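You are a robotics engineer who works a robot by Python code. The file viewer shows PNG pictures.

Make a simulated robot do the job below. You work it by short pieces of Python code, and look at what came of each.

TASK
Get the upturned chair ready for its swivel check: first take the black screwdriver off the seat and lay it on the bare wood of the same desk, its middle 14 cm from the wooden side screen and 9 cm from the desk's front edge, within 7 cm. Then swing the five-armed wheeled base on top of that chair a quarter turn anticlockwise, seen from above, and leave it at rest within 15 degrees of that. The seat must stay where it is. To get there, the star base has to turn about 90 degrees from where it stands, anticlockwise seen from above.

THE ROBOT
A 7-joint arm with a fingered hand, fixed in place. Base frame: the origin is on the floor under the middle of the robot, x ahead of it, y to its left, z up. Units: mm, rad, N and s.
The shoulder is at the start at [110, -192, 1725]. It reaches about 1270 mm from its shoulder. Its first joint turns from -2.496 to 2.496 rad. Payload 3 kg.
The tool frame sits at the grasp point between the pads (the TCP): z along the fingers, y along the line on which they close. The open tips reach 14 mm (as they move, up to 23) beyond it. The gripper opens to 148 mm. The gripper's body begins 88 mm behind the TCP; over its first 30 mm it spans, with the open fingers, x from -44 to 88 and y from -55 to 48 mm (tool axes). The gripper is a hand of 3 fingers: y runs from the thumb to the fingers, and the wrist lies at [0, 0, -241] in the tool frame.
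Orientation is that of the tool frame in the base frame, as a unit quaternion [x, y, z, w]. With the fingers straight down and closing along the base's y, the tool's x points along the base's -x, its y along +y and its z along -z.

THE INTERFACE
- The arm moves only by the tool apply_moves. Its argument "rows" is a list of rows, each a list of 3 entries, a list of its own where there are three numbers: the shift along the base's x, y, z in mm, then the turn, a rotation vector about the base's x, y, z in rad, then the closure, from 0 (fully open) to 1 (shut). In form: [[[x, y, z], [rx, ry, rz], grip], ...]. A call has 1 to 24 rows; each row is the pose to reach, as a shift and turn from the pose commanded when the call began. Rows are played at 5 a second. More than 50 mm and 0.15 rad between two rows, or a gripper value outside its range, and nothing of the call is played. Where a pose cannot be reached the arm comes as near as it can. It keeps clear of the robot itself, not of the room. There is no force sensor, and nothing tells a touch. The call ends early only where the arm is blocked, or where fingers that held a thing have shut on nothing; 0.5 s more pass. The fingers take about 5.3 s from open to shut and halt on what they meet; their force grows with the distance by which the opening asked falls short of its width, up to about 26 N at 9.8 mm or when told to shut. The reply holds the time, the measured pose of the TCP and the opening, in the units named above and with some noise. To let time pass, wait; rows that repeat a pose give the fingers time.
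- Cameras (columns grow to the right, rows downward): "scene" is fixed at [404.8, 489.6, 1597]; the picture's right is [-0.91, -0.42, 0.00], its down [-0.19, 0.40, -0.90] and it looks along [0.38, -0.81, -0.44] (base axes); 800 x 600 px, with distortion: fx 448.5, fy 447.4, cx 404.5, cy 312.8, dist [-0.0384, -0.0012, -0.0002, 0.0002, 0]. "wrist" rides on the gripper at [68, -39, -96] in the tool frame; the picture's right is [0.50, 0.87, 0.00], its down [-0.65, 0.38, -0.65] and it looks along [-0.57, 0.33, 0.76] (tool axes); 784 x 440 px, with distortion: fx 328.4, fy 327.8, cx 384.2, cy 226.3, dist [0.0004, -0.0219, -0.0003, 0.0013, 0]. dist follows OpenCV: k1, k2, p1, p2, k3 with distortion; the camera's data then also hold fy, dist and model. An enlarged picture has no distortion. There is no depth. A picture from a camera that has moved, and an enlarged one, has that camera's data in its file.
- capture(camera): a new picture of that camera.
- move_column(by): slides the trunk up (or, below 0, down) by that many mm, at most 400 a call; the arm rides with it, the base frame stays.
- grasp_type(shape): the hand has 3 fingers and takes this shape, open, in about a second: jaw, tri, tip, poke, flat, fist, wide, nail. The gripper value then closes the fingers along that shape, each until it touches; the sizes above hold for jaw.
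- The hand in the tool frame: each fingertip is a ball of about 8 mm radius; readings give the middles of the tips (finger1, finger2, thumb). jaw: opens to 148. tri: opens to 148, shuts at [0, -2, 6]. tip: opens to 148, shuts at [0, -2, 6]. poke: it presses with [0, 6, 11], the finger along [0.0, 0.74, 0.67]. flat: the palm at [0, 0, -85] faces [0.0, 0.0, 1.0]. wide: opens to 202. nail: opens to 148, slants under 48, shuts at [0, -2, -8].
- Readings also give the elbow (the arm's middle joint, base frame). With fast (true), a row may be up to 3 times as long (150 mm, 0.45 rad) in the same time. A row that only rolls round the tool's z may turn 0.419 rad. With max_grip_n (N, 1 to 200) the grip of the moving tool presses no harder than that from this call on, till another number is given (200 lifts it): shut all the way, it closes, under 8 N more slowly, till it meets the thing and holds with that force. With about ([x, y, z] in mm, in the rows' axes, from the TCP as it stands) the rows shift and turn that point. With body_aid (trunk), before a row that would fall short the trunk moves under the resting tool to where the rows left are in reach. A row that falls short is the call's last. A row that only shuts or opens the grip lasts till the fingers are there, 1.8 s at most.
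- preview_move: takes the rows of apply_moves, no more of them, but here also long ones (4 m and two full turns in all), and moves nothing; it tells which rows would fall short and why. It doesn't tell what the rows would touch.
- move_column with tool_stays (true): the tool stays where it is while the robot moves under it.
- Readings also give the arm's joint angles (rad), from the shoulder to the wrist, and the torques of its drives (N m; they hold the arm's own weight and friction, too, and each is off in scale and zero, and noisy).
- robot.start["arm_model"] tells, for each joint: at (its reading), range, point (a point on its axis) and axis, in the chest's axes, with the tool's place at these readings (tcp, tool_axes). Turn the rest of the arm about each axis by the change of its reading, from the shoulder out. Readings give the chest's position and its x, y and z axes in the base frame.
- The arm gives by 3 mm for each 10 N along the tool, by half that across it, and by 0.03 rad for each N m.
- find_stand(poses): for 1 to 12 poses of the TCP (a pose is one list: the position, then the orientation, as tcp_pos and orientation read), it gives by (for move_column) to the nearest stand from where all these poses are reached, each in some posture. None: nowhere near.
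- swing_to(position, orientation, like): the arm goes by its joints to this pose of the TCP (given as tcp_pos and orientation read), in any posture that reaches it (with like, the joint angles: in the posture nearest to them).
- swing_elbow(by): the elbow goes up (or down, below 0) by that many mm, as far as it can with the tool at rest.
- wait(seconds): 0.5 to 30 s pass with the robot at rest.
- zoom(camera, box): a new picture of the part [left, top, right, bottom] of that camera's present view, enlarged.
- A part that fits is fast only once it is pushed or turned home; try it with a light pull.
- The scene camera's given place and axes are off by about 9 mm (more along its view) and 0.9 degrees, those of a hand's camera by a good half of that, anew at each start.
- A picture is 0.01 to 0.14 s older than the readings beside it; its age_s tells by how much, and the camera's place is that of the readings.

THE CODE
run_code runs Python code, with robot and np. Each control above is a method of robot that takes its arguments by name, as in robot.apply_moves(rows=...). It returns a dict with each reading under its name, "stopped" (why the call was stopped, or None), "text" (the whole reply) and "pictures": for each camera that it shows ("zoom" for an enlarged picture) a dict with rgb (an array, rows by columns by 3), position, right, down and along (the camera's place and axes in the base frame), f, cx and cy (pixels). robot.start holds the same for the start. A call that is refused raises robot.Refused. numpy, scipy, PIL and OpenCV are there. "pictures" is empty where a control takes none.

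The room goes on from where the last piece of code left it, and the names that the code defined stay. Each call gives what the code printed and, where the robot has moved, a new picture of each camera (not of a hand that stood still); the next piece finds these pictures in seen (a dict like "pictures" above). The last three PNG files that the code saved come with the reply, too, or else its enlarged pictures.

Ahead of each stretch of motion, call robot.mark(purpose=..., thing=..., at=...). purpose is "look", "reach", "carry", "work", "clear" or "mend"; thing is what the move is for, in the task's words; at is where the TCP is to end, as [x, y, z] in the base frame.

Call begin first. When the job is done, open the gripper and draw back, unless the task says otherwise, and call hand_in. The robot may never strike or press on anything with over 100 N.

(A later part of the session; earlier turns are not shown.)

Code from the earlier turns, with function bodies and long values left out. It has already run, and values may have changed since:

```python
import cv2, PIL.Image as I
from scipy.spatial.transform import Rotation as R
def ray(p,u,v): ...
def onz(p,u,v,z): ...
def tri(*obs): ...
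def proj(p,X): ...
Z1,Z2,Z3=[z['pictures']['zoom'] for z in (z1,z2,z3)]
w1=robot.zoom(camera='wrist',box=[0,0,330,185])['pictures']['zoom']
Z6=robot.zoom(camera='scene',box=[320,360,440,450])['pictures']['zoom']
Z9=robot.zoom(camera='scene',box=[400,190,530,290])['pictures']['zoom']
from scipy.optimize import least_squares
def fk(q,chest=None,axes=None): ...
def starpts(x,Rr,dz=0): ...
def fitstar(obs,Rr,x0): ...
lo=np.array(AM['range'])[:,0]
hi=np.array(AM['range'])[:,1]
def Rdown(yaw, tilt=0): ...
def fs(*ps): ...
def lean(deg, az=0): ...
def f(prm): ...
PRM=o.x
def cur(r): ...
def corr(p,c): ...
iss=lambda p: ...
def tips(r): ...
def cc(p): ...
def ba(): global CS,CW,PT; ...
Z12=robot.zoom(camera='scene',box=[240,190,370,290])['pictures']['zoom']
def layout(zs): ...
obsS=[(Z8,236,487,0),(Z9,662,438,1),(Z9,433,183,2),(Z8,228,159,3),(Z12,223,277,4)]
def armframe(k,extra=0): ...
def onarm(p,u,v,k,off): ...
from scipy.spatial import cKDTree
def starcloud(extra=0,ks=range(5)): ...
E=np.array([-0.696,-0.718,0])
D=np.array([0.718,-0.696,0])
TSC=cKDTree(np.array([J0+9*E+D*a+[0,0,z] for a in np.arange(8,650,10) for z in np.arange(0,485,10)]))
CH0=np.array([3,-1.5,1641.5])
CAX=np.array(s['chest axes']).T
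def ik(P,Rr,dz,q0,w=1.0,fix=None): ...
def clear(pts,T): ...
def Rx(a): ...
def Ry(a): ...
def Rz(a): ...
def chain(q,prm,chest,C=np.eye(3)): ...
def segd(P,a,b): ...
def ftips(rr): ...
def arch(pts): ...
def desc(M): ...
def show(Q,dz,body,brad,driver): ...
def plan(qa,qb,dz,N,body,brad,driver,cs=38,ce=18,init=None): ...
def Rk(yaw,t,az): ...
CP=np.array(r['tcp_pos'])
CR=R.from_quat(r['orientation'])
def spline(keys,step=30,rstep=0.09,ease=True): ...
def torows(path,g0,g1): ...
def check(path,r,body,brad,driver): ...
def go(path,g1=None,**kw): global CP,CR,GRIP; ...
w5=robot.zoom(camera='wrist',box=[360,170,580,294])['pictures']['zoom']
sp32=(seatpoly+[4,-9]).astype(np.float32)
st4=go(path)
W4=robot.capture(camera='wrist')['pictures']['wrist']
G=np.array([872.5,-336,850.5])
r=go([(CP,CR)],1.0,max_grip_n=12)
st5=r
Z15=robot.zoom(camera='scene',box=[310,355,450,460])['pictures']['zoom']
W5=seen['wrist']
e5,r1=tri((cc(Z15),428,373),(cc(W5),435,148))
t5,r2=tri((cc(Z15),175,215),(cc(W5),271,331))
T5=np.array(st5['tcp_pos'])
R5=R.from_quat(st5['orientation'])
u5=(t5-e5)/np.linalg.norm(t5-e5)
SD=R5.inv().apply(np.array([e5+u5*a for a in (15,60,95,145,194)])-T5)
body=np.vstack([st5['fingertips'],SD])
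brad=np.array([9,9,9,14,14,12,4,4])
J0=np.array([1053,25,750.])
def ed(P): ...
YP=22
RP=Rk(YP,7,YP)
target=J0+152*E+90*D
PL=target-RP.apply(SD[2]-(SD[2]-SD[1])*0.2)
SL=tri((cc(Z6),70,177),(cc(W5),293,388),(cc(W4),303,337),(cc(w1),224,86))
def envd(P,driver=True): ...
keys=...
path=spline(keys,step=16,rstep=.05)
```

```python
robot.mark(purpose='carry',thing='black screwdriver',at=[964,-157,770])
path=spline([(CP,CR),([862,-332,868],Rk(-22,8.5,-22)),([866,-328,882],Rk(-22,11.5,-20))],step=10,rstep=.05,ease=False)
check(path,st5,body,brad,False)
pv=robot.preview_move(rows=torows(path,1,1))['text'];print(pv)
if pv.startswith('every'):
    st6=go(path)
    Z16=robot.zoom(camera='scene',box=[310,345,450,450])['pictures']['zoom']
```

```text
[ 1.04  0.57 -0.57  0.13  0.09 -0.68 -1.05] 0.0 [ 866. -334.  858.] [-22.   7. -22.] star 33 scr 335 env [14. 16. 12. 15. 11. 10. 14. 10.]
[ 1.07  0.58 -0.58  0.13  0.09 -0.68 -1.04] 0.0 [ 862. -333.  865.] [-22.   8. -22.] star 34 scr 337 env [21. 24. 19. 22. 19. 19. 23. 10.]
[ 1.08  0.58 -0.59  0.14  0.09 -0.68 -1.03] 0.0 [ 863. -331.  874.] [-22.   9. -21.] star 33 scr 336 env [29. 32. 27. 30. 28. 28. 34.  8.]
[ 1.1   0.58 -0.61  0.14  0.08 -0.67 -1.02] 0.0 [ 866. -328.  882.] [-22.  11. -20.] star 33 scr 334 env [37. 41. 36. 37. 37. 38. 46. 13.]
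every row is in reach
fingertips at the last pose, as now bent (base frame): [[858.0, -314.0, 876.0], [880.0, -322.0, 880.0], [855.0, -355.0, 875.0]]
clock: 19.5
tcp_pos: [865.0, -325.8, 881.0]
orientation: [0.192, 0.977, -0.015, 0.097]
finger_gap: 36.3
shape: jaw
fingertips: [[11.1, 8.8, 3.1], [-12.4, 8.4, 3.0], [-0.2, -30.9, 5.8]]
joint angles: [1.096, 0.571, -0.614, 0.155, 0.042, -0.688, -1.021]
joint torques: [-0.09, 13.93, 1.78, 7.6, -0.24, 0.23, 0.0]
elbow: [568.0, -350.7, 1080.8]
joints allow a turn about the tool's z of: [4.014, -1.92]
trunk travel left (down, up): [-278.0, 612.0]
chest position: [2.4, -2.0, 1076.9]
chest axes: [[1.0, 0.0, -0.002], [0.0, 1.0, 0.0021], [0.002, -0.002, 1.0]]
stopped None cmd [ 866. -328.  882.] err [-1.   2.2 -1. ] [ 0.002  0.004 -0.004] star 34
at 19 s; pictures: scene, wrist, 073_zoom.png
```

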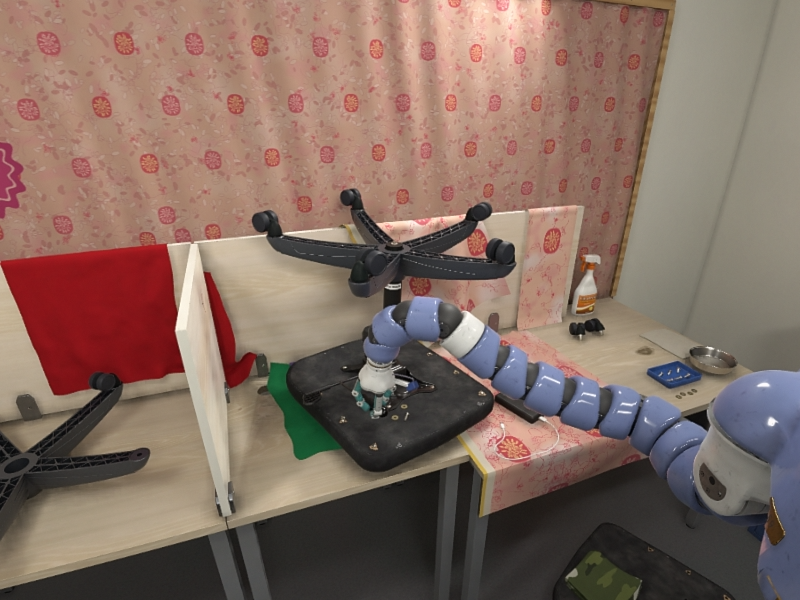

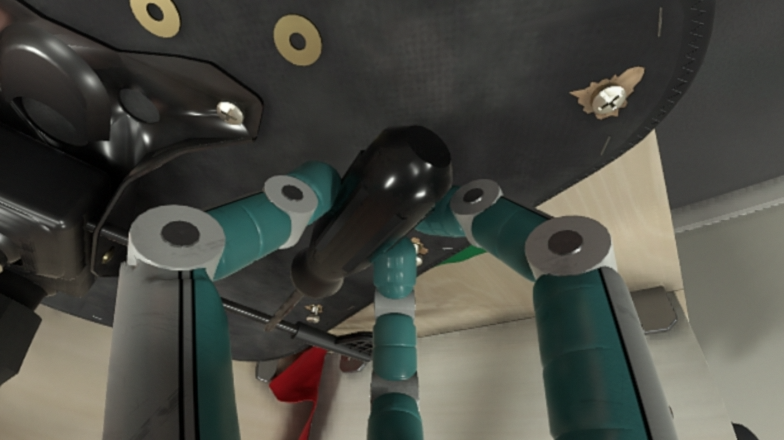

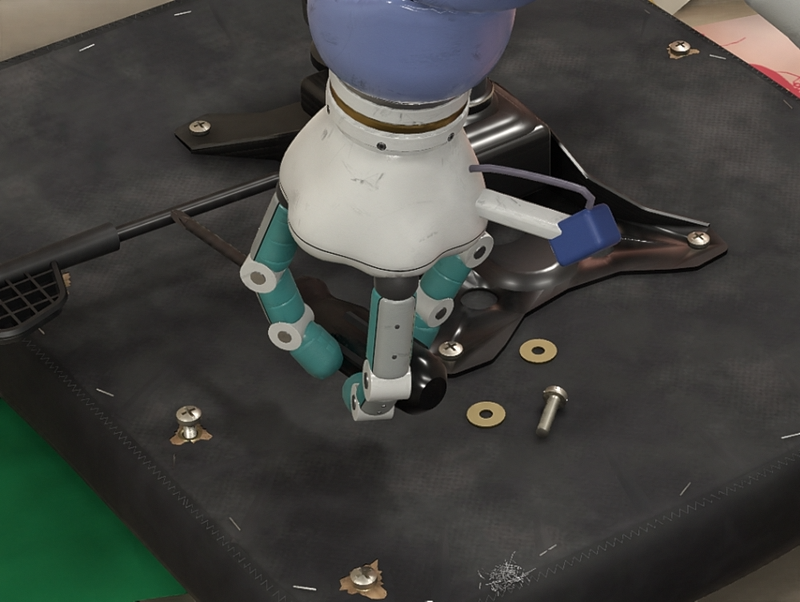

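```python
YP=24
RP=Rk(YP,9,YP)
PL=target-RP.apply(SD[2]-(SD[2]-SD[1])*0.15+[0,-1.5,0]);PL[2]=767.5
print('PL',PL,[ed(PL+RP.apply(b)) for b in body])
keys=[(CP,CR),([884,-308,886],Rk(-22,15,-8)),([892,-272,888],Rk(-19,18,12)),([907,-215,883],Rk(-10,21,34)),([937,-175,848],Rk(7,19,36)),(PL+[-2,0,22],Rk(YP,10,YP))]
path=spline(keys,step=22,rstep=.07)[:-1]+[(PL+[-1,0,16],Rk(YP,9.5,YP)),(PL+[0,0,8],RP),(PL+[0,0,3],RP),(PL,RP)]
check(path,st6,body,brad,False)
pv=robot.preview_move(rows=torows(path,1,1))['text'];print(len(path),pv)
if pv.startswith('every'):
    robot.mark(purpose='carry',thing='black screwdriver',at=[float(a) for a in PL])
    st7=go(path)
    Z17=robot.zoom(camera='scene',box=[215,410,375,530])['pictures']['zoom']
```

```text
PL [ 961.989 -157.549  767.5  ] [array([189.,  49.]), array([168.,  57.]), array([192.,  89.]), array([208.,  60.]), array([167.,  77.]), array([135.,  91.]), array([ 88., 110.]), array([ 43., 128.])]
[ 1.09  0.57 -0.61  0.15  0.04 -0.68 -1.02] 0.0 [ 872. -323.  883.] [-22.  13. -16.] star 34 scr 329 env [39. 43. 37. 38. 38. 41. 49. 14.]
[ 1.08  0.56 -0.61  0.16  0.03 -0.66 -1.01] 0.0 [ 883. -311.  886.] [-22.  15.  -9.] star 35 scr 318 env [41. 46. 38. 39. 41. 43. 54. 19.]
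[ 1.09  0.55 -0.62  0.16  0.05 -0.65 -1.01] 0.0 [ 888. -291.  887.] [-21.  17.   2.] star 38 scr 307 env [43. 48. 38. 40. 42. 35. 42. 24.]
[ 1.08  0.55 -0.62  0.17  0.09 -0.65 -1.03] 0.0 [ 893. -269.  888.] [-19.  18.  13.] star 40 scr 295 env [44. 49. 37. 40. 42. 34. 37. 21.]
[ 1.05  0.54 -0.61  0.17  0.13 -0.64 -1.06] 0.0 [ 898. -247.  887.] [-16.  19.  23.] star 40 scr 280 env [44. 50. 35. 39. 41. 42. 37. 20.]
[ 1.02  0.54 -0.59  0.17  0.17 -0.64 -1.1 ] 0.0 [ 903. -226.  885.] [-12.  21.  31.] star 40 scr 266 env [49. 56. 32. 37. 42. 49. 43. 31.]
[ 0.98  0.53 -0.57  0.16  0.19 -0.63 -1.15] 0.0 [ 909. -211.  882.] [-9. 21. 35.] star 38 scr 252 env [56. 64. 31. 39. 48. 58. 55. 51.]
[ 0.94  0.54 -0.56  0.16  0.2  -0.63 -1.21] 0.0 [ 916. -199.  876.] [-5. 21. 36.] star 38 scr 239 env [62. 71. 33. 40. 54. 67. 69. 72.]
[ 0.89  0.54 -0.54  0.15  0.2  -0.62 -1.28] 0.0 [ 923. -189.  868.] [-1. 20. 37.] star 41 scr 226 env [67. 77. 38. 42. 60. 76. 83. 92.]
[ 0.85  0.54 -0.52  0.14  0.19 -0.62 -1.35] 0.0 [ 930. -181.  858.] [ 3. 20. 36.] star 47 scr 214 env [ 72.  84.  44.  45.  67.  86.  98. 111.]
[ 0.81  0.54 -0.5   0.14  0.18 -0.61 -1.42] 0.0 [ 937. -175.  848.] [ 7. 19. 36.] star 55 scr 203 env [ 77.  89.  51.  49.  74.  89. 101. 105.]
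[ 0.77  0.54 -0.48  0.13  0.17 -0.61 -1.49] 0.0 [ 942. -170.  838.] [10. 18. 36.] star 63 scr 194 env [75. 81. 59. 54. 75. 79. 91. 95.]
[ 0.72  0.54 -0.46  0.12  0.16 -0.6  -1.55] 0.0 [ 947. -166.  828.] [14. 17. 35.] star 70 scr 184 env [64. 69. 60. 59. 64. 68. 79. 82.]
[ 0.66  0.54 -0.43  0.11  0.14 -0.6  -1.62] 0.0 [ 952. -162.  816.] [17. 15. 33.] star 77 scr 175 env [53. 57. 49. 51. 52. 56. 65. 67.]
[ 0.59  0.55 -0.4   0.1   0.12 -0.6  -1.69] 0.0 [ 956. -159.  804.] [21. 12. 30.] star 84 scr 165 env [40. 44. 38. 40. 40. 42. 50. 50.]
[ 0.54  0.55 -0.37  0.09  0.1  -0.6  -1.74] 0.0 [ 959. -158.  794.] [23. 11. 26.] star 89 scr 159 env [31. 34. 29. 31. 30. 31. 38. 36.]
[ 0.5   0.55 -0.34  0.08  0.09 -0.6  -1.77] 0.0 [ 961. -158.  784.] [24.  9. 24.] star 96 scr 154 env [20. 23. 18. 21. 19. 19. 25. 22.]
[ 0.48  0.55 -0.33  0.08  0.08 -0.59 -1.78] 0.0 [ 962. -158.  776.] [24.  9. 24.] star 101 scr 153 env [12. 15. 10. 13. 10. 11. 16. 13.]
[ 0.48  0.54 -0.33  0.08  0.08 -0.59 -1.78] 0.0 [ 962. -158.  770.] [24.  9. 24.] star 106 scr 153 env [ 7. 10.  5.  8.  5.  6. 11.  8.]
[ 0.48  0.54 -0.34  0.08  0.07 -0.59 -1.78] 0.0 [ 962. -158.  768.] [24.  9. 24.] star 108 scr 153 env [4. 7. 2. 5. 2. 3. 8. 5.]
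20 every row is in reach
fingertips at the last pose, as now bent (base frame): [[947.0, -154.0, 761.0], [970.0, -144.0, 765.0], [975.0, -184.0, 760.0]]
clock: 23.8
tcp_pos: [961.2, -156.0, 767.7]
orientation: [-0.208, 0.975, 0.017, 0.076]
finger_gap: 36.1
shape: jaw
fingertips: [[11.1, 8.8, 3.1], [-12.4, 8.4, 3.0], [-0.2, -30.9, 5.8]]
joint angles: [0.529, 0.578, -0.368, 0.033, 0.14, -0.557, -1.761]
joint torques: [-0.24, 18.52, 1.8, 3.5, -0.14, -0.34, -0.03]
elbow: [661.5, -235.0, 1055.3]
joints allow a turn about the tool's z of: [4.712, -1.222]
trunk travel left (down, up): [-278.0, 612.0]
chest position: [2.1, -0.4, 1074.8]
chest axes: [[1.0, 0.0001, -0.0023], [-0.0001, 1.0, 0.0015], [0.0023, -0.0015, 1.0]]
stopped None cmd [ 962.  -157.5  767.5] err [-0.8  1.5  0.2] [0.001 0.002 0.002] star 101
at 24 s; pictures: scene, wrist, 077_zoom.png
```

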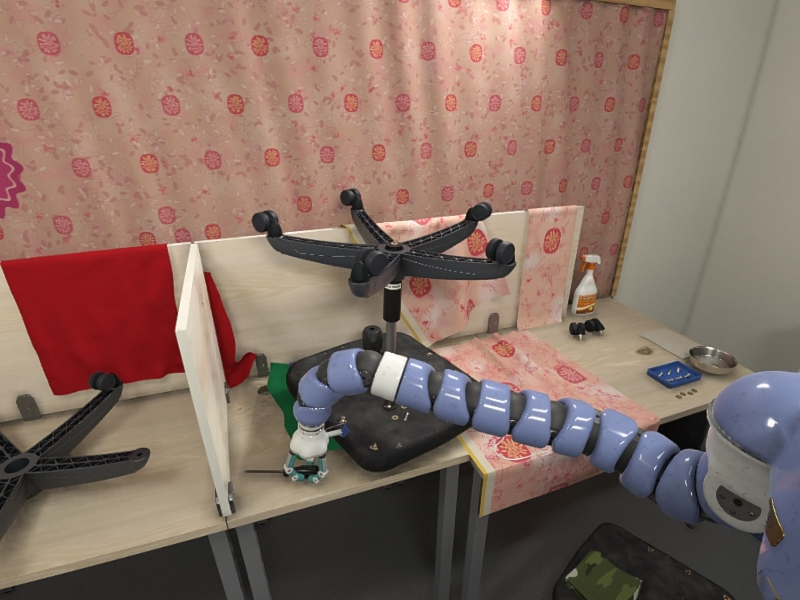

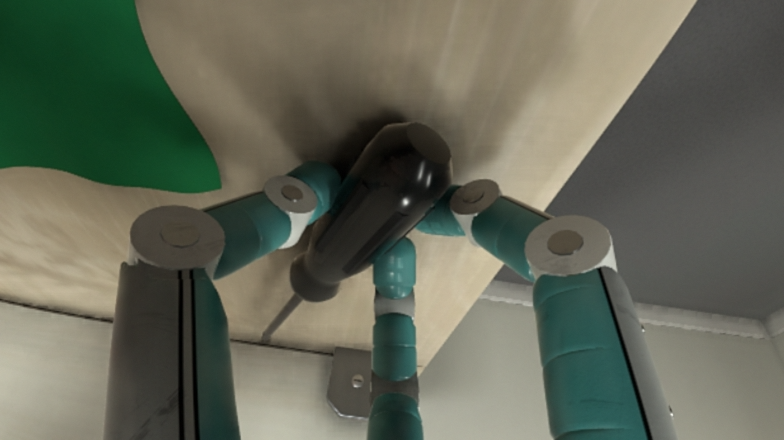

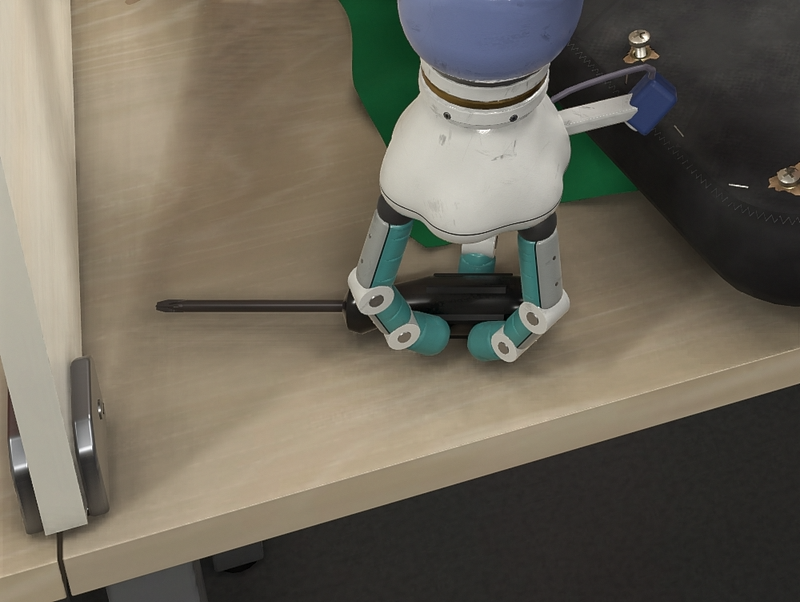

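```python
W7=seen['wrist']
print('cloth',tri((cc(Z17),428,248),(cc(W7),221,189)),tri((cc(Z3),405,340),(cc(W7),221,189)))
o,d1=ray(cc(Z17),66,562);o,d2=ray(cc(Z17),800,352);n=np.cross(d1,d2)
for u,v in [(697,0),(620,107),(550,203),(503,265),(420,372)]:
    ow,d=ray(cc(W7),u,v);print((ow+d*((o-ow)@n)/(d@n)).round(1))
print('tip',tri((cc(Z17),157,306),(cc(W7),263,334)))
print(tips(st7),proj(cc(Z17),tips(st7)))
print(tri((cc(Z17),101,408),(cc(W7),357,380),(cc(w5),270,285)))
w7=robot.zoom(camera='wrist',box=[180,80,680,361])['pictures']['zoom']
```

```text
cloth (array([1016.8, -201.3,  753.9]), [0.8, 0.8]) (array([1017.4, -201.4,  754.1]), [0.3, 0.3])
[ 858.  -171.4  748.8]
[ 880.  -149.8  748.5]
[ 910.  -119.3  748.8]
[942.2 -87.2 748.8]
[1069.6   39.   748. ]
tip (array([1111.5, -104.6,  761. ]), [0.4, 0.4])
[[ 948.034 -152.239  762.928]
 [ 969.378 -143.14   766.675]
 [ 974.812 -183.752  761.954]] [[480.135 340.768]
 [432.974 334.4  ]
 [472.619 282.499]]
(array([1079.4,  -34.4,  774.9]), [0.3, 0.2, 0.4])
at 24 s; pictures: 079_zoom.png
```

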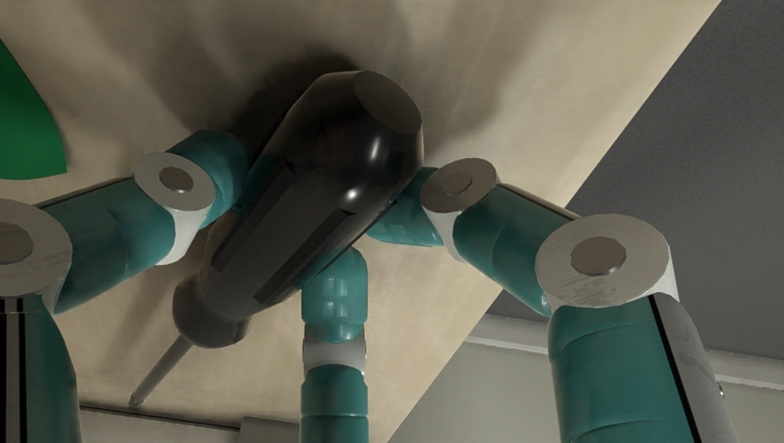

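```python
r=go([(PL+[0,0,-3],Rk(YP,8,YP))])
robot.mark(purpose='clear',thing='black screwdriver',at=[float(PL[0]-3),float(PL[1]),815.])
rows=[[[0,0,0],[0,0,0],.72],[[0,0,1.5],[0,0,0],.68],[[0,0,3],[0,0,0],.64],[[0,0,4.5],[0,0,0],.60],[[0,0,6],[0,0,0],.56],[[0,0,8],[0,0,0],.52]]
r=robot.apply_moves(rows=rows);CP=CP+[0,0,8];GRIP=.52;print(r['text']);st8=r
Z18=robot.zoom(camera='scene',box=[215,410,375,530])['pictures']['zoom']
```

```text
clock: 24.7
tcp_pos: [961.1, -156.8, 767.2]
orientation: [-0.209, 0.975, 0.014, 0.072]
finger_gap: 36.3
shape: jaw
fingertips: [[11.1, 8.8, 3.1], [-12.4, 8.4, 3.0], [-0.2, -30.9, 5.8]]
joint angles: [0.51, 0.579, -0.356, 0.028, 0.14, -0.555, -1.766]
joint torques: [0.59, 9.93, 1.85, -3.27, -0.54, -1.47, -0.11]
elbow: [663.9, -231.1, 1057.2]
joints allow a turn about the tool's z of: [4.712, -1.222]
trunk travel left (down, up): [-278.0, 612.0]
chest position: [1.7, -0.1, 1074.8]
chest axes: [[1.0, 0.0001, -0.0018], [-0.0001, 1.0, 0.0013], [0.0018, -0.0013, 1.0]]
stopped None cmd [ 962.  -157.5  764.5] err [-0.9  0.7  2.7] [ 0.    -0.008  0.003] star 103
clock: 27.0
tcp_pos: [960.7, -154.5, 773.0]
orientation: [-0.209, 0.976, 0.015, 0.068]
finger_gap: 76.1
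shape: jaw
fingertips: [[44.7, 25.8, 6.0], [-38.5, 21.7, 5.2], [-0.1, -43.3, 5.3]]
joint angles: [0.492, 0.583, -0.344, 0.028, 0.145, -0.562, -1.772]
joint torques: [0.11, 19.07, 0.89, 4.33, 0.05, 0.06, -0.06]
elbow: [666.7, -229.2, 1062.1]
joints allow a turn about the tool's z of: [4.712, -1.222]
trunk travel left (down, up): [-278.0, 612.0]
chest position: [2.1, -0.3, 1074.7]
chest axes: [[1.0, 0.0, -0.0022], [0.0, 1.0, 0.0014], [0.0022, -0.0014, 1.0]]
at 27 s; pictures: scene, wrist, 082_zoom.png
```

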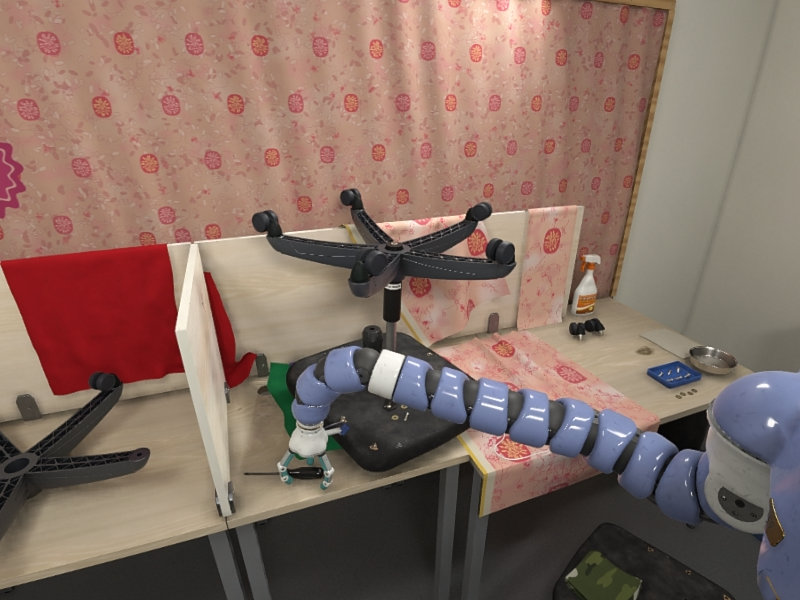

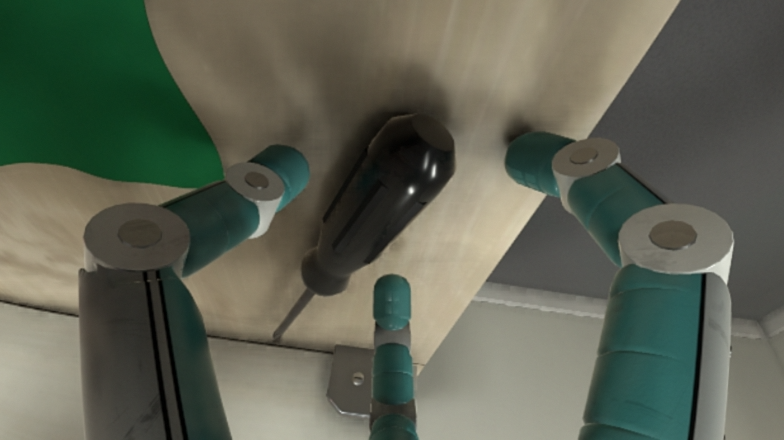

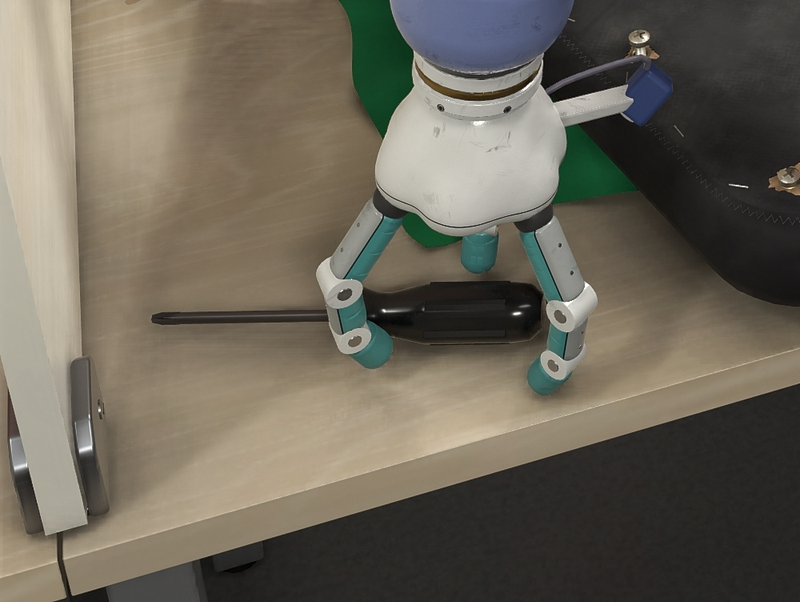

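```python
a=onz(cc(Z18),151,318,764);b=onz(cc(Z18),548,311,764);print('screwdriver',a.round(),b.round(),'middle',ed((a+b)/2))
print('column',[onz(cc(Z1),402,176,z).round() for z in (881,891,901)])
for Rr in (298,300,302,304):
    x,r_=fitstar([(cc(p),u,v,k) for p,u,v,k in obsS],Rr,[925,-545,1240,110,0,0]);print(Rr,x,starpts(x,0,-385)[0].round())
print('plate screws',PT['scr1'],PT['scr2'],onz(cc(Z6),747,178,836.5))
XS,_=fitstar([(cc(p),u,v,k) for p,u,v,k in obsS],301,[925,-545,1240,110,0,0]);TS=cKDTree(starcloud())
def starpose(ang,rr,alpha,dzt=0,tl=0):
    A=armframe(0,ang);z=np.interp(rr,[95,135,175,215],[-27,-24,-19,-15])-16+dzt
    return A.apply([rr,0,z])+XS[:3],lean(tl,-20)*A*Rdown(-180+alpha)
for dz in (-165,-100,-40):
  for rr,al in ((145,0),(190,60)):
    q=np.array([1.05,.58,-.57,.1,.1,-.64,-.15-np.radians(al)])
    for ang in (0,30,55,90):
        P,Rr=starpose(ang,rr,al);q,e,pts=ik(P,Rr,dz,q)
        print(dz,rr,al,ang,P.round(),q.round(2),round(e,1))
```

```text
screwdriver [1107.  -95.  764.] [ 927. -182.  764.] middle [130.  88.]
column [array([ 918., -540.,  881.]), array([ 911., -526.,  891.]), array([ 904., -512.,  901.])]
298 [ 887.863 -513.918 1279.672  102.14     0.002   -0.047] [ 906. -513.  895.]
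300 [ 891.045 -520.617 1277.518  102.14     0.002   -0.047] [ 909. -520.  893.]
302 [ 894.227 -527.316 1275.363  102.14     0.002   -0.047] [ 912. -527.  891.]
304 [ 897.408 -534.015 1273.209  102.14     0.002   -0.047] [ 915. -533.  889.]
plate screws [1070.126 -524.065  836.212] [ 857.353 -404.103  836.462] [ 781.907 -538.327  836.5  ]
-165 145 0 0 [ 864. -382. 1237.] [ 1.    0.59 -0.48  0.09  0.18 -0.66 -0.17] 0.0
-165 145 0 30 [ 797. -416. 1233.] [ 1.3   0.58 -0.63  0.12  0.2  -0.68 -0.69] 3.6
-165 145 0 55 [ 761. -468. 1232.] [ 1.4   0.59 -0.63  0.11  0.25 -0.68 -1.2 ] 14.8
-165 145 0 90 [ 753. -554. 1231.] [ 1.46  0.59 -0.6   0.1   0.23 -0.66 -1.94] 0.0
-165 190 60 0 [ 854. -338. 1241.] [ 1.03  0.59 -0.54  0.1   0.19 -0.67 -1.13] 0.0
-165 190 60 30 [ 767. -383. 1237.] [ 1.29  0.62 -0.63  0.1   0.34 -0.68 -1.68] 30.3
-165 190 60 55 [ 719. -450. 1235.] [ 1.42  0.64 -0.63  0.09  0.41 -0.68 -2.23] 45.8
-165 190 60 90 [ 709. -564. 1234.] [ 1.56  0.6  -0.63  0.11  0.28 -0.68 -3.  ] 15.1
-100 145 0 0 [ 864. -382. 1237.] [ 1.04  0.55 -0.52  0.08  0.08 -0.63 -0.18] 0.0
-100 145 0 30 [ 797. -416. 1233.] [ 1.26  0.51 -0.63  0.13 -0.03 -0.68 -0.75] 12.2
-100 145 0 55 [ 761. -468. 1232.] [ 1.35  0.52 -0.63  0.12  0.03 -0.68 -1.26] 23.6
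-100 145 0 90 [ 753. -554. 1231.] [ 1.45  0.5  -0.63  0.14 -0.08 -0.68 -2.01] 0.3
-100 190 60 0 [ 854. -338. 1241.] [ 1.08  0.56 -0.58  0.09  0.09 -0.64 -1.14] 0.0
-100 190 60 30 [ 767. -383. 1237.] [ 1.25  0.55 -0.63  0.1   0.12 -0.68 -1.73] 40.0
-100 190 60 55 [ 719. -450. 1235.] [ 1.38  0.56 -0.63  0.09  0.18 -0.68 -2.27] 55.7
-100 190 60 90 [ 709. -564. 1234.] [ 1.52  0.57 -0.63  0.08  0.18 -0.65 -3.  ] 28.2
-40 145 0 0 [ 864. -382. 1237.] [ 1.05  0.52 -0.54  0.07 -0.   -0.6  -0.19] 0.0
-40 145 0 30 [ 797. -416. 1233.] [ 1.22  0.43 -0.63  0.15 -0.28 -0.68 -0.84] 14.2
-40 145 0 55 [ 761. -468. 1232.] [ 1.32  0.44 -0.63  0.14 -0.22 -0.68 -1.34] 26.1
-40 145 0 90 [ 753. -554. 1231.] [ 1.4   0.42 -0.63  0.16 -0.33 -0.68 -2.11] 1.4
-40 190 60 0 [ 854. -338. 1241.] [ 1.1   0.53 -0.6   0.07  0.   -0.6  -1.16] 0.0
-40 190 60 30 [ 767. -383. 1237.] [ 1.22  0.47 -0.63  0.12 -0.13 -0.68 -1.8 ] 43.7
-40 190 60 55 [ 719. -450. 1235.] [ 1.35  0.48 -0.63  0.11 -0.06 -0.68 -2.34] 59.7
-40 190 60 90 [ 709. -564. 1234.] [ 1.5   0.57 -0.63  0.03  0.16 -0.59 -3.  ] 35.0
at 27 s; pictures: none, as the robot has not moved
```

```python
def starpose(ang,rr,pitch,dzt=0,alpha=0):
    A=armframe(0,ang);z=np.interp(rr,[95,135,175,215],[-27,-24,-19,-15])-16+dzt
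    return A.apply([rr,0,z])+XS[:3],A*lean(pitch,0)*Rdown(-180+alpha)
def ikm(P,Rr,dz,q0):
    # solution with the widest margin to the limits of joints 2, 3, 6
    ch=CH0+[0,0,dz];q0=np.clip(q0,lo+1e-3,hi-1e-3);Ri=Rr.inv()
    def f(q):
        pts,M,_=chain(q,PRM,ch,CAX);m=np.minimum(q-lo,hi-q)
        return np.r_[pts[-1]-P,300*(R.from_matrix(M)*Ri).as_rotvec(),300*np.maximum(0,.12-m)**2]
    o=least_squares(f,q0,bounds=(lo,hi),max_nfev=200);return o.x,np.linalg.norm(o.fun[:6]),np.minimum(o.x-lo,hi-o.x).min()
for dz in (-165,-120,-70):
  for rr,pt in ((125,5),(135,6),(135,10),(150,10),(150,14),(170,16)):
    q=np.array([1.05,.58,-.57,.1,.1,-.64,-.15]);out=[]
    for ang,dzt in ((0,60),(0,0),(30,0),(55,0),(90,0),(90,60)):
        P,Rr=starpose(ang,rr,pt,dzt);q,e,m=ikm(P,Rr,dz,q);out.append((round(e),round(float(m),3)))
    print(dz,rr,pt,out)
```

```text
-165 125 5 [(0, 0.008), (0, 0.037), (0, 0.023), (0, 0.016), (0, 0.022), (10, 0.0)]
-165 135 6 [(0, 0.007), (0, 0.036), (0, 0.02), (0, 0.011), (0, 0.017), (16, 0.0)]
-165 135 10 [(0, 0.006), (0, 0.034), (0, 0.015), (0, 0.004), (0, 0.01), (29, 0.0)]
-165 150 10 [(0, 0.005), (0, 0.034), (0, 0.012), (0, 0.0), (0, 0.006), (34, 0.0)]
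-165 150 14 [(0, 0.004), (0, 0.033), (0, 0.007), (9, 0.0), (1, 0.0), (46, 0.0)]
-165 170 16 [(0, 0.004), (0, 0.032), (0, 0.001), (21, 0.0), (14, 0.0), (59, 0.0)]
-120 125 5 [(0, 0.029), (0, 0.059), (0, 0.046), (0, 0.038), (0, 0.044), (0, 0.014)]
-120 135 6 [(0, 0.029), (0, 0.058), (0, 0.042), (1, 0.025), (0, 0.04), (0, 0.009)]
-120 135 10 [(0, 0.027), (0, 0.056), (0, 0.037), (0, 0.027), (0, 0.032), (0, 0.002)]
-120 150 10 [(0, 0.027), (0, 0.055), (0, 0.034), (0, 0.022), (0, 0.028), (2, 0.0)]
-120 150 14 [(0, 0.025), (0, 0.054), (0, 0.029), (0, 0.015), (0, 0.021), (13, 0.0)]
-120 170 16 [(0, 0.025), (0, 0.053), (0, 0.023), (0, 0.006), (0, 0.013), (26, 0.0)]
-70 125 5 [(0, 0.054), (0, 0.084), (0, 0.052), (1, 0.021), (0, 0.07), (0, 0.039)]
-70 135 6 [(0, 0.053), (0, 0.083), (0, 0.04), (1, 0.008), (0, 0.065), (0, 0.034)]
-70 135 10 [(0, 0.051), (0, 0.08), (0, 0.063), (0, 0.053), (0, 0.057), (0, 0.026)]
-70 150 10 [(0, 0.051), (0, 0.08), (0, 0.057), (1, 0.025), (0, 0.054), (0, 0.022)]
-70 150 14 [(0, 0.049), (0, 0.078), (0, 0.054), (0, 0.042), (0, 0.047), (0, 0.016)]
-70 170 16 [(0, 0.048), (0, 0.077), (0, 0.049), (0, 0.033), (0, 0.039), (0, 0.007)]
at 27 s; pictures: none, as the robot has not moved
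```

```python
keys=[(CP,CR),([956,-152,818],Rk(21,9,22)),([925,-105,858],Rk(2,10,15)),([872,-35,882],Rk(-25,10,10))]
path=spline(keys,step=28,rstep=.11)
check(path,st8,ftips(52),9,False)
q,e,pts=ik(path[-1][0],path[-1][1],-567,np.array([.8,.6,-.6,.1,.2,-.64,-.7]))
print([(dz,round(clear(pts+[0,0,dz],TS)),round(clear(pts+[0,0,dz],TSC))) for dz in range(0,500,40)])
print(robot.preview_move(rows=torows(path,GRIP,.3))['text'])
```

```text
[ 0.48  0.59 -0.33  0.03  0.15 -0.56 -1.77] 0.0 [ 961. -157.  783.] [24.  8. 24.] star 85 scr 151 env [10. 23. 17.]
[ 0.5   0.6  -0.35  0.03  0.17 -0.57 -1.73] 0.0 [ 959. -155.  805.] [22.  9. 23.] star 69 scr 152 env [31. 45. 38.]
[ 0.53  0.61 -0.37  0.04  0.2  -0.58 -1.66] 0.0 [ 954. -149.  825.] [20.  9. 22.] star 58 scr 152 env [51. 65. 58.]
[ 0.57  0.62 -0.4   0.04  0.22 -0.59 -1.52] 0.0 [ 944. -135.  840.] [14. 10. 19.] star 57 scr 149 env [66. 81. 72.]
[ 0.61  0.62 -0.44  0.05  0.24 -0.59 -1.34] 0.0 [ 933. -117.  852.] [ 7. 10. 17.] star 62 scr 144 env [78. 93. 81.]
[ 0.64  0.63 -0.48  0.05  0.25 -0.6  -1.18] 0.0 [ 922. -100.  860.] [ 0. 10. 14.] star 68 scr 141 env [ 87. 102.  90.]
[ 0.66  0.64 -0.5   0.06  0.27 -0.6  -1.03] 0.0 [910. -85. 868.] [-6. 10. 13.] star 75 scr 142 env [ 95. 110.  98.]
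[ 0.68  0.64 -0.53  0.06  0.29 -0.61 -0.89] 0.0 [899. -69. 874.] [-12.  10.  12.] star 83 scr 144 env [102. 117. 104.]
[ 0.7   0.65 -0.55  0.07  0.3  -0.61 -0.74] 0.0 [886. -53. 879.] [-18.  10.  11.] star 90 scr 149 env [108. 121. 108.]
[ 0.71  0.65 -0.57  0.08  0.3  -0.62 -0.63] 0.0 [877. -41. 881.] [-23.  10.  10.] star 97 scr 154 env [110. 124. 110.]
[ 0.71  0.65 -0.58  0.08  0.3  -0.62 -0.58] 0.0 [872. -35. 882.] [-25.  10.  10.] star 101 scr 156 env [111. 124. 110.]
[(0, 105, 156), (40, 79, 156), (80, 62, 156), (120, 56, 156), (160, 55, 156), (200, 61, 156), (240, 76, 157), (280, 83, 162), (320, 85, 174), (360, 87, 193), (400, 96, 216), (440, 115, 243), (480, 141, 272)]
every row is in reach
fingertips at the last pose, as now bent (base frame): [[843.0, 9.0, 871.0], [915.0, -30.0, 884.0], [854.0, -73.0, 871.0]]
at 27 s; pictures: scene, wrist
```

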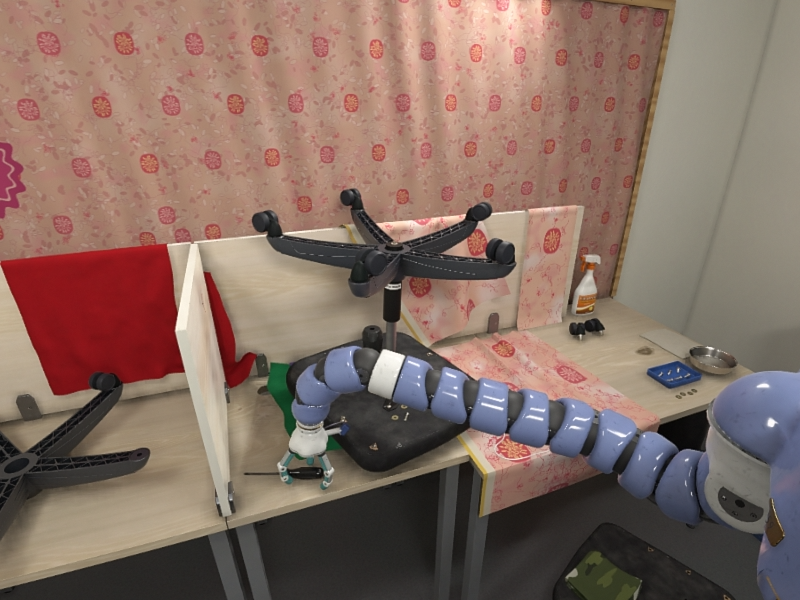

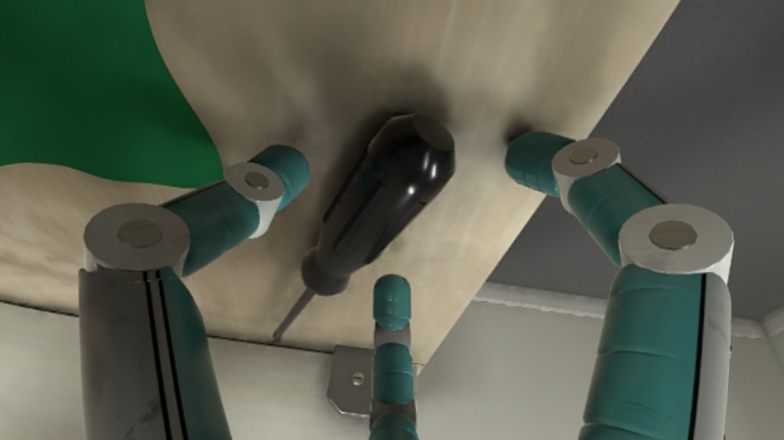

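```python
keys=[(CP,CR),([956,-152,818],Rk(21,9,22)),([925,-105,856],Rk(-5,10,15)),([872,-35,880],Rk(-45,10,10))]
path=spline(keys,step=28,rstep=.12)
pv=robot.preview_move(rows=torows(path,GRIP,.3))['text'];print(pv)
robot.mark(purpose='clear',thing='black screwdriver',at=[872,-35,880])
st9=go(path,.3)
pts=cur(st9)[0]
print([(dz,round(clear(pts+[0,0,dz],TS)),round(clear(pts+[0,0,dz],TSC))) for dz in range(0,500,40)])
```

```text
every row is in reach
fingertips at the last pose, as now bent (base frame): [[859.0, 17.0, 872.0], [914.0, -45.0, 881.0], [842.0, -65.0, 867.0]]
clock: 30.6
tcp_pos: [871.4, -34.7, 879.7]
orientation: [0.381, 0.921, 0.045, 0.073]
finger_gap: 102.0
shape: jaw
fingertips: [[50.8, 28.2, 6.8], [-52.5, 29.7, 6.4], [0.1, -60.2, 6.2]]
joint angles: [0.663, 0.585, -0.564, 0.136, 0.126, -0.675, -0.25]
joint torques: [-0.53, 12.6, 1.67, 8.44, -0.17, -0.34, -0.03]
elbow: [607.7, -171.2, 1088.0]
joints allow a turn about the tool's z of: [3.142, -2.618]
trunk travel left (down, up): [-278.0, 612.0]
chest position: [1.4, -0.5, 1073.4]
chest axes: [[1.0, 0.0001, -0.0021], [-0.0001, 1.0, 0.0013], [0.0021, -0.0013, 1.0]]
stopped None cmd [872. -35. 880.] err [-0.6  0.3 -0.3] [-0.003  0.002  0.001] star 114
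[(0, 114, 160), (40, 88, 160), (80, 69, 160), (120, 62, 160), (160, 61, 160), (200, 64, 160), (240, 79, 160), (280, 85, 165), (320, 87, 176), (360, 89, 194), (400, 98, 217), (440, 116, 244), (480, 141, 273)]
at 31 s; pictures: scene, wrist
```

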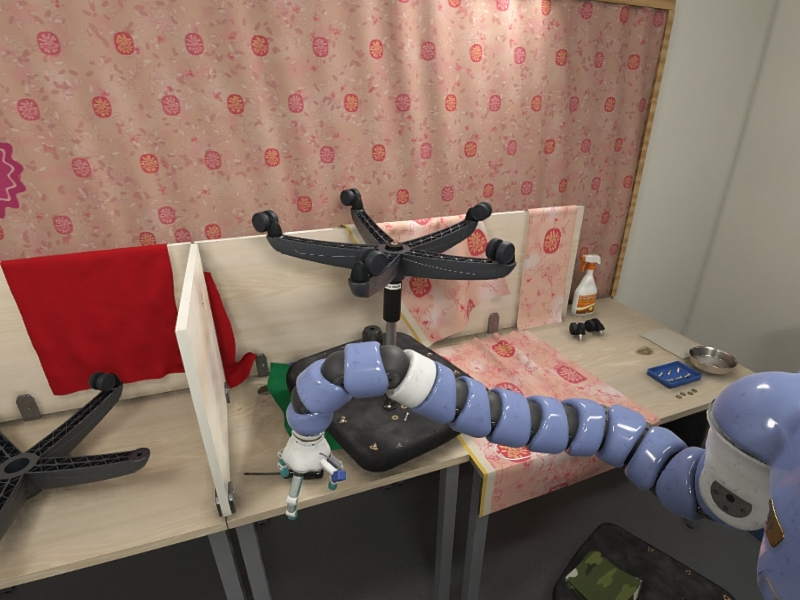

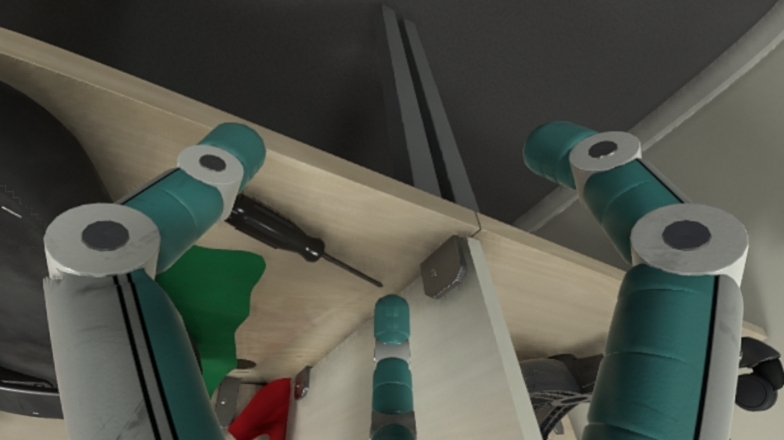

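```python
P0,R0=starpose(0,150,14)
robot.mark(purpose='reach',thing='five-armed wheeled base',at=[round(float(a)) for a in P0])
r=robot.move_column(by=400);print(r['stopped'],r['tcp_pos'])
if r['stopped'] is None:
    r=robot.move_column(by=100)
print(r['text']);st10=r
CP=CP+[0,0,500]
Z19=robot.zoom(camera='scene',box=[215,340,495,550])['pictures']['zoom']
```

```text
None [872.5, -34.1, 973.5]
clock: 35.5
tcp_pos: [870.9, -34.2, 1072.8]
orientation: [0.381, 0.921, 0.047, 0.072]
finger_gap: 102.0
shape: jaw
fingertips: [[50.8, 28.2, 6.8], [-52.5, 29.7, 6.4], [0.1, -60.2, 6.2]]
joint angles: [0.649, 0.592, -0.55, 0.14, 0.154, -0.682, -0.246]
joint torques: [-0.77, 15.41, 1.86, 5.7, 0.08, 0.21, -0.01]
elbow: [610.6, -172.5, 1279.3]
trunk travel left (down, up): [-457.0, 433.0]
chest position: [3.8, -1.0, 1254.0]
chest axes: [[1.0, 0.0, -0.0022], [0.0, 1.0, 0.0013], [0.0022, -0.0013, 1.0]]
at 36 s; pictures: scene, wrist, 091_zoom.png
```

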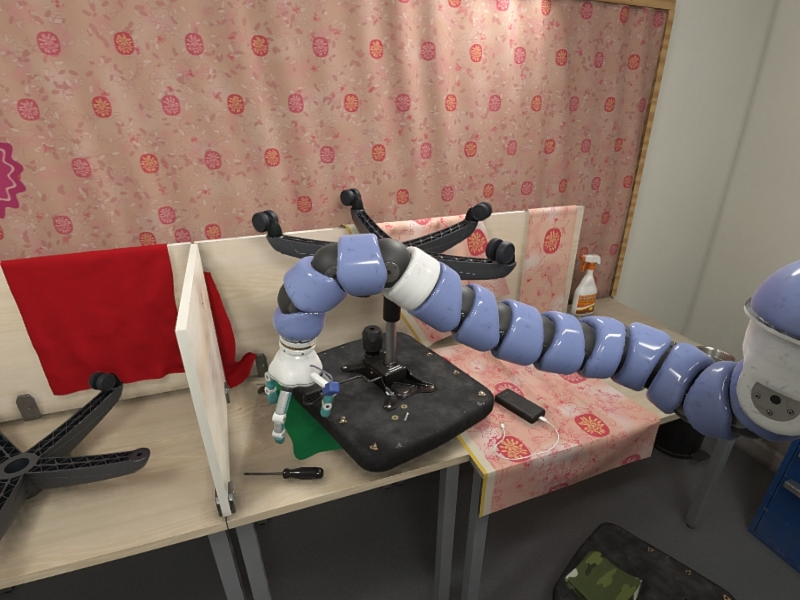

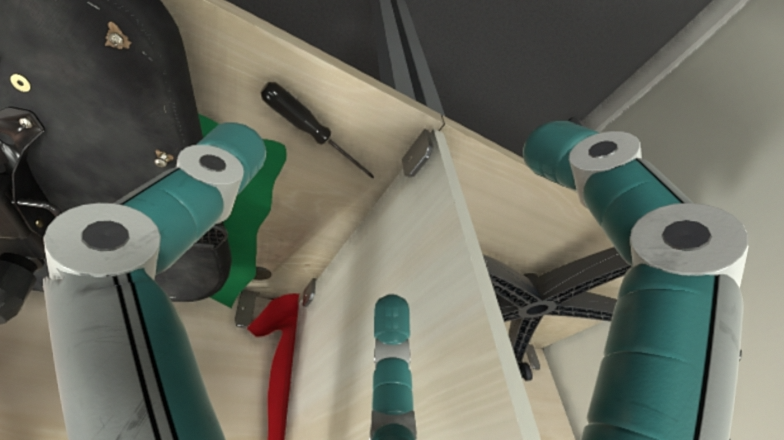

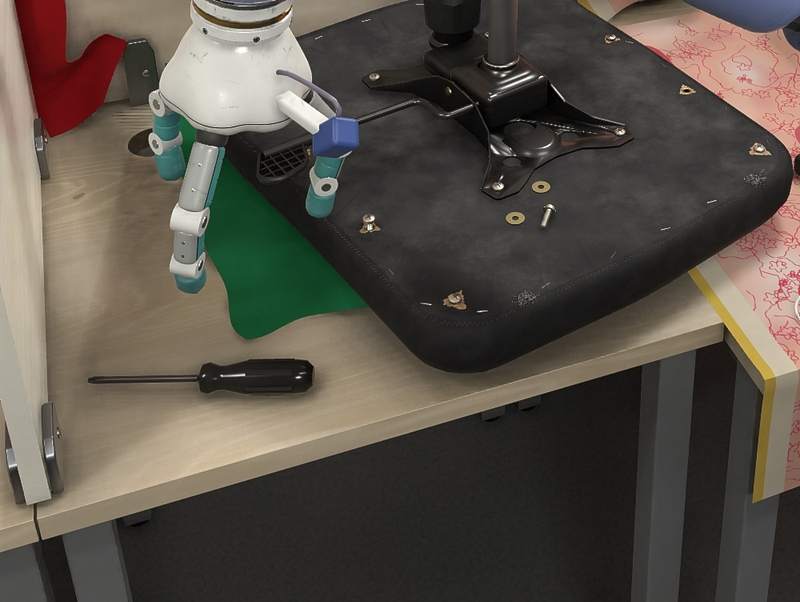

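```python
CP=np.array([872,-35,1073.])
Z20=robot.zoom(camera='scene',box=[400,190,530,290])['pictures']['zoom']
Z21=robot.zoom(camera='scene',box=[240,190,370,290])['pictures']['zoom']
I.fromarray(np.hstack([(Z20['rgb']//2+Z9['rgb']//2),(Z21['rgb']//2+Z12['rgb']//2)])).save('cmp.png')
pts=cur(st10)[0];print(pts.round())
print([(dz,round(clear(pts+[0,0,dz],TS)),round(clear(pts+[0,0,dz],TSC))) for dz in range(0,320,40)])
```

```text
[[ 110. -192. 1339.]
 [ 110. -192. 1254.]
 [ 146. -218. 1188.]
 [ 204. -263. 1158.]
 [ 267. -310. 1174.]
 [ 345. -317. 1188.]
 [ 416. -282. 1195.]
 [ 484. -246. 1213.]
 [ 549. -209. 1242.]
 [ 608. -173. 1281.]
 [ 662. -138. 1328.]
 [ 707. -108. 1369.]
 [ 775.  -68. 1366.]
 [ 828.  -40. 1313.]
 [ 839.  -38. 1254.]
 [ 870.  -32. 1076.]]
[(0, 61, 158), (40, 75, 158), (80, 85, 162), (120, 86, 173), (160, 89, 191), (200, 97, 214), (240, 114, 240), (280, 138, 269)]
at 36 s; pictures: cmp.png
```

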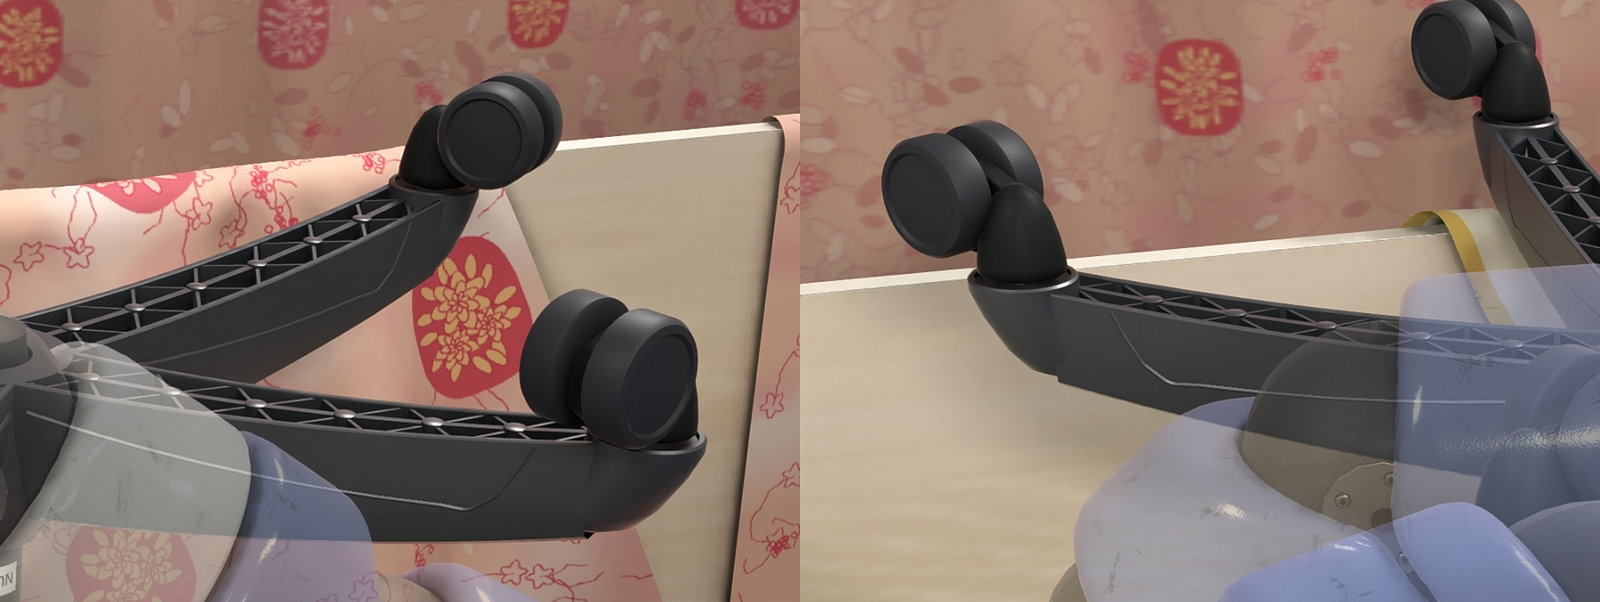

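```python
r=robot.move_column(by=310);print(r['stopped']);print(r['text']);st11=r
```

```text
None
clock: 39.8
tcp_pos: [873.3, -35.1, 1381.8]
orientation: [0.381, 0.921, 0.047, 0.072]
finger_gap: 102.0
shape: jaw
fingertips: [[50.8, 28.2, 6.8], [-52.5, 29.7, 6.4], [0.1, -60.2, 6.2]]
joint angles: [0.641, 0.593, -0.545, 0.141, 0.154, -0.688, -0.248]
joint torques: [-1.13, 15.21, 2.25, 6.08, 0.05, 0.21, -0.06]
elbow: [607.0, -172.0, 1587.2]
trunk travel left (down, up): [-767.0, 123.0]
chest position: [2.4, -1.9, 1559.2]
chest axes: [[1.0, 0.0, -0.0022], [0.0, 1.0, 0.0013], [0.0022, -0.0013, 1.0]]
at 40 s; pictures: scene, wrist
```

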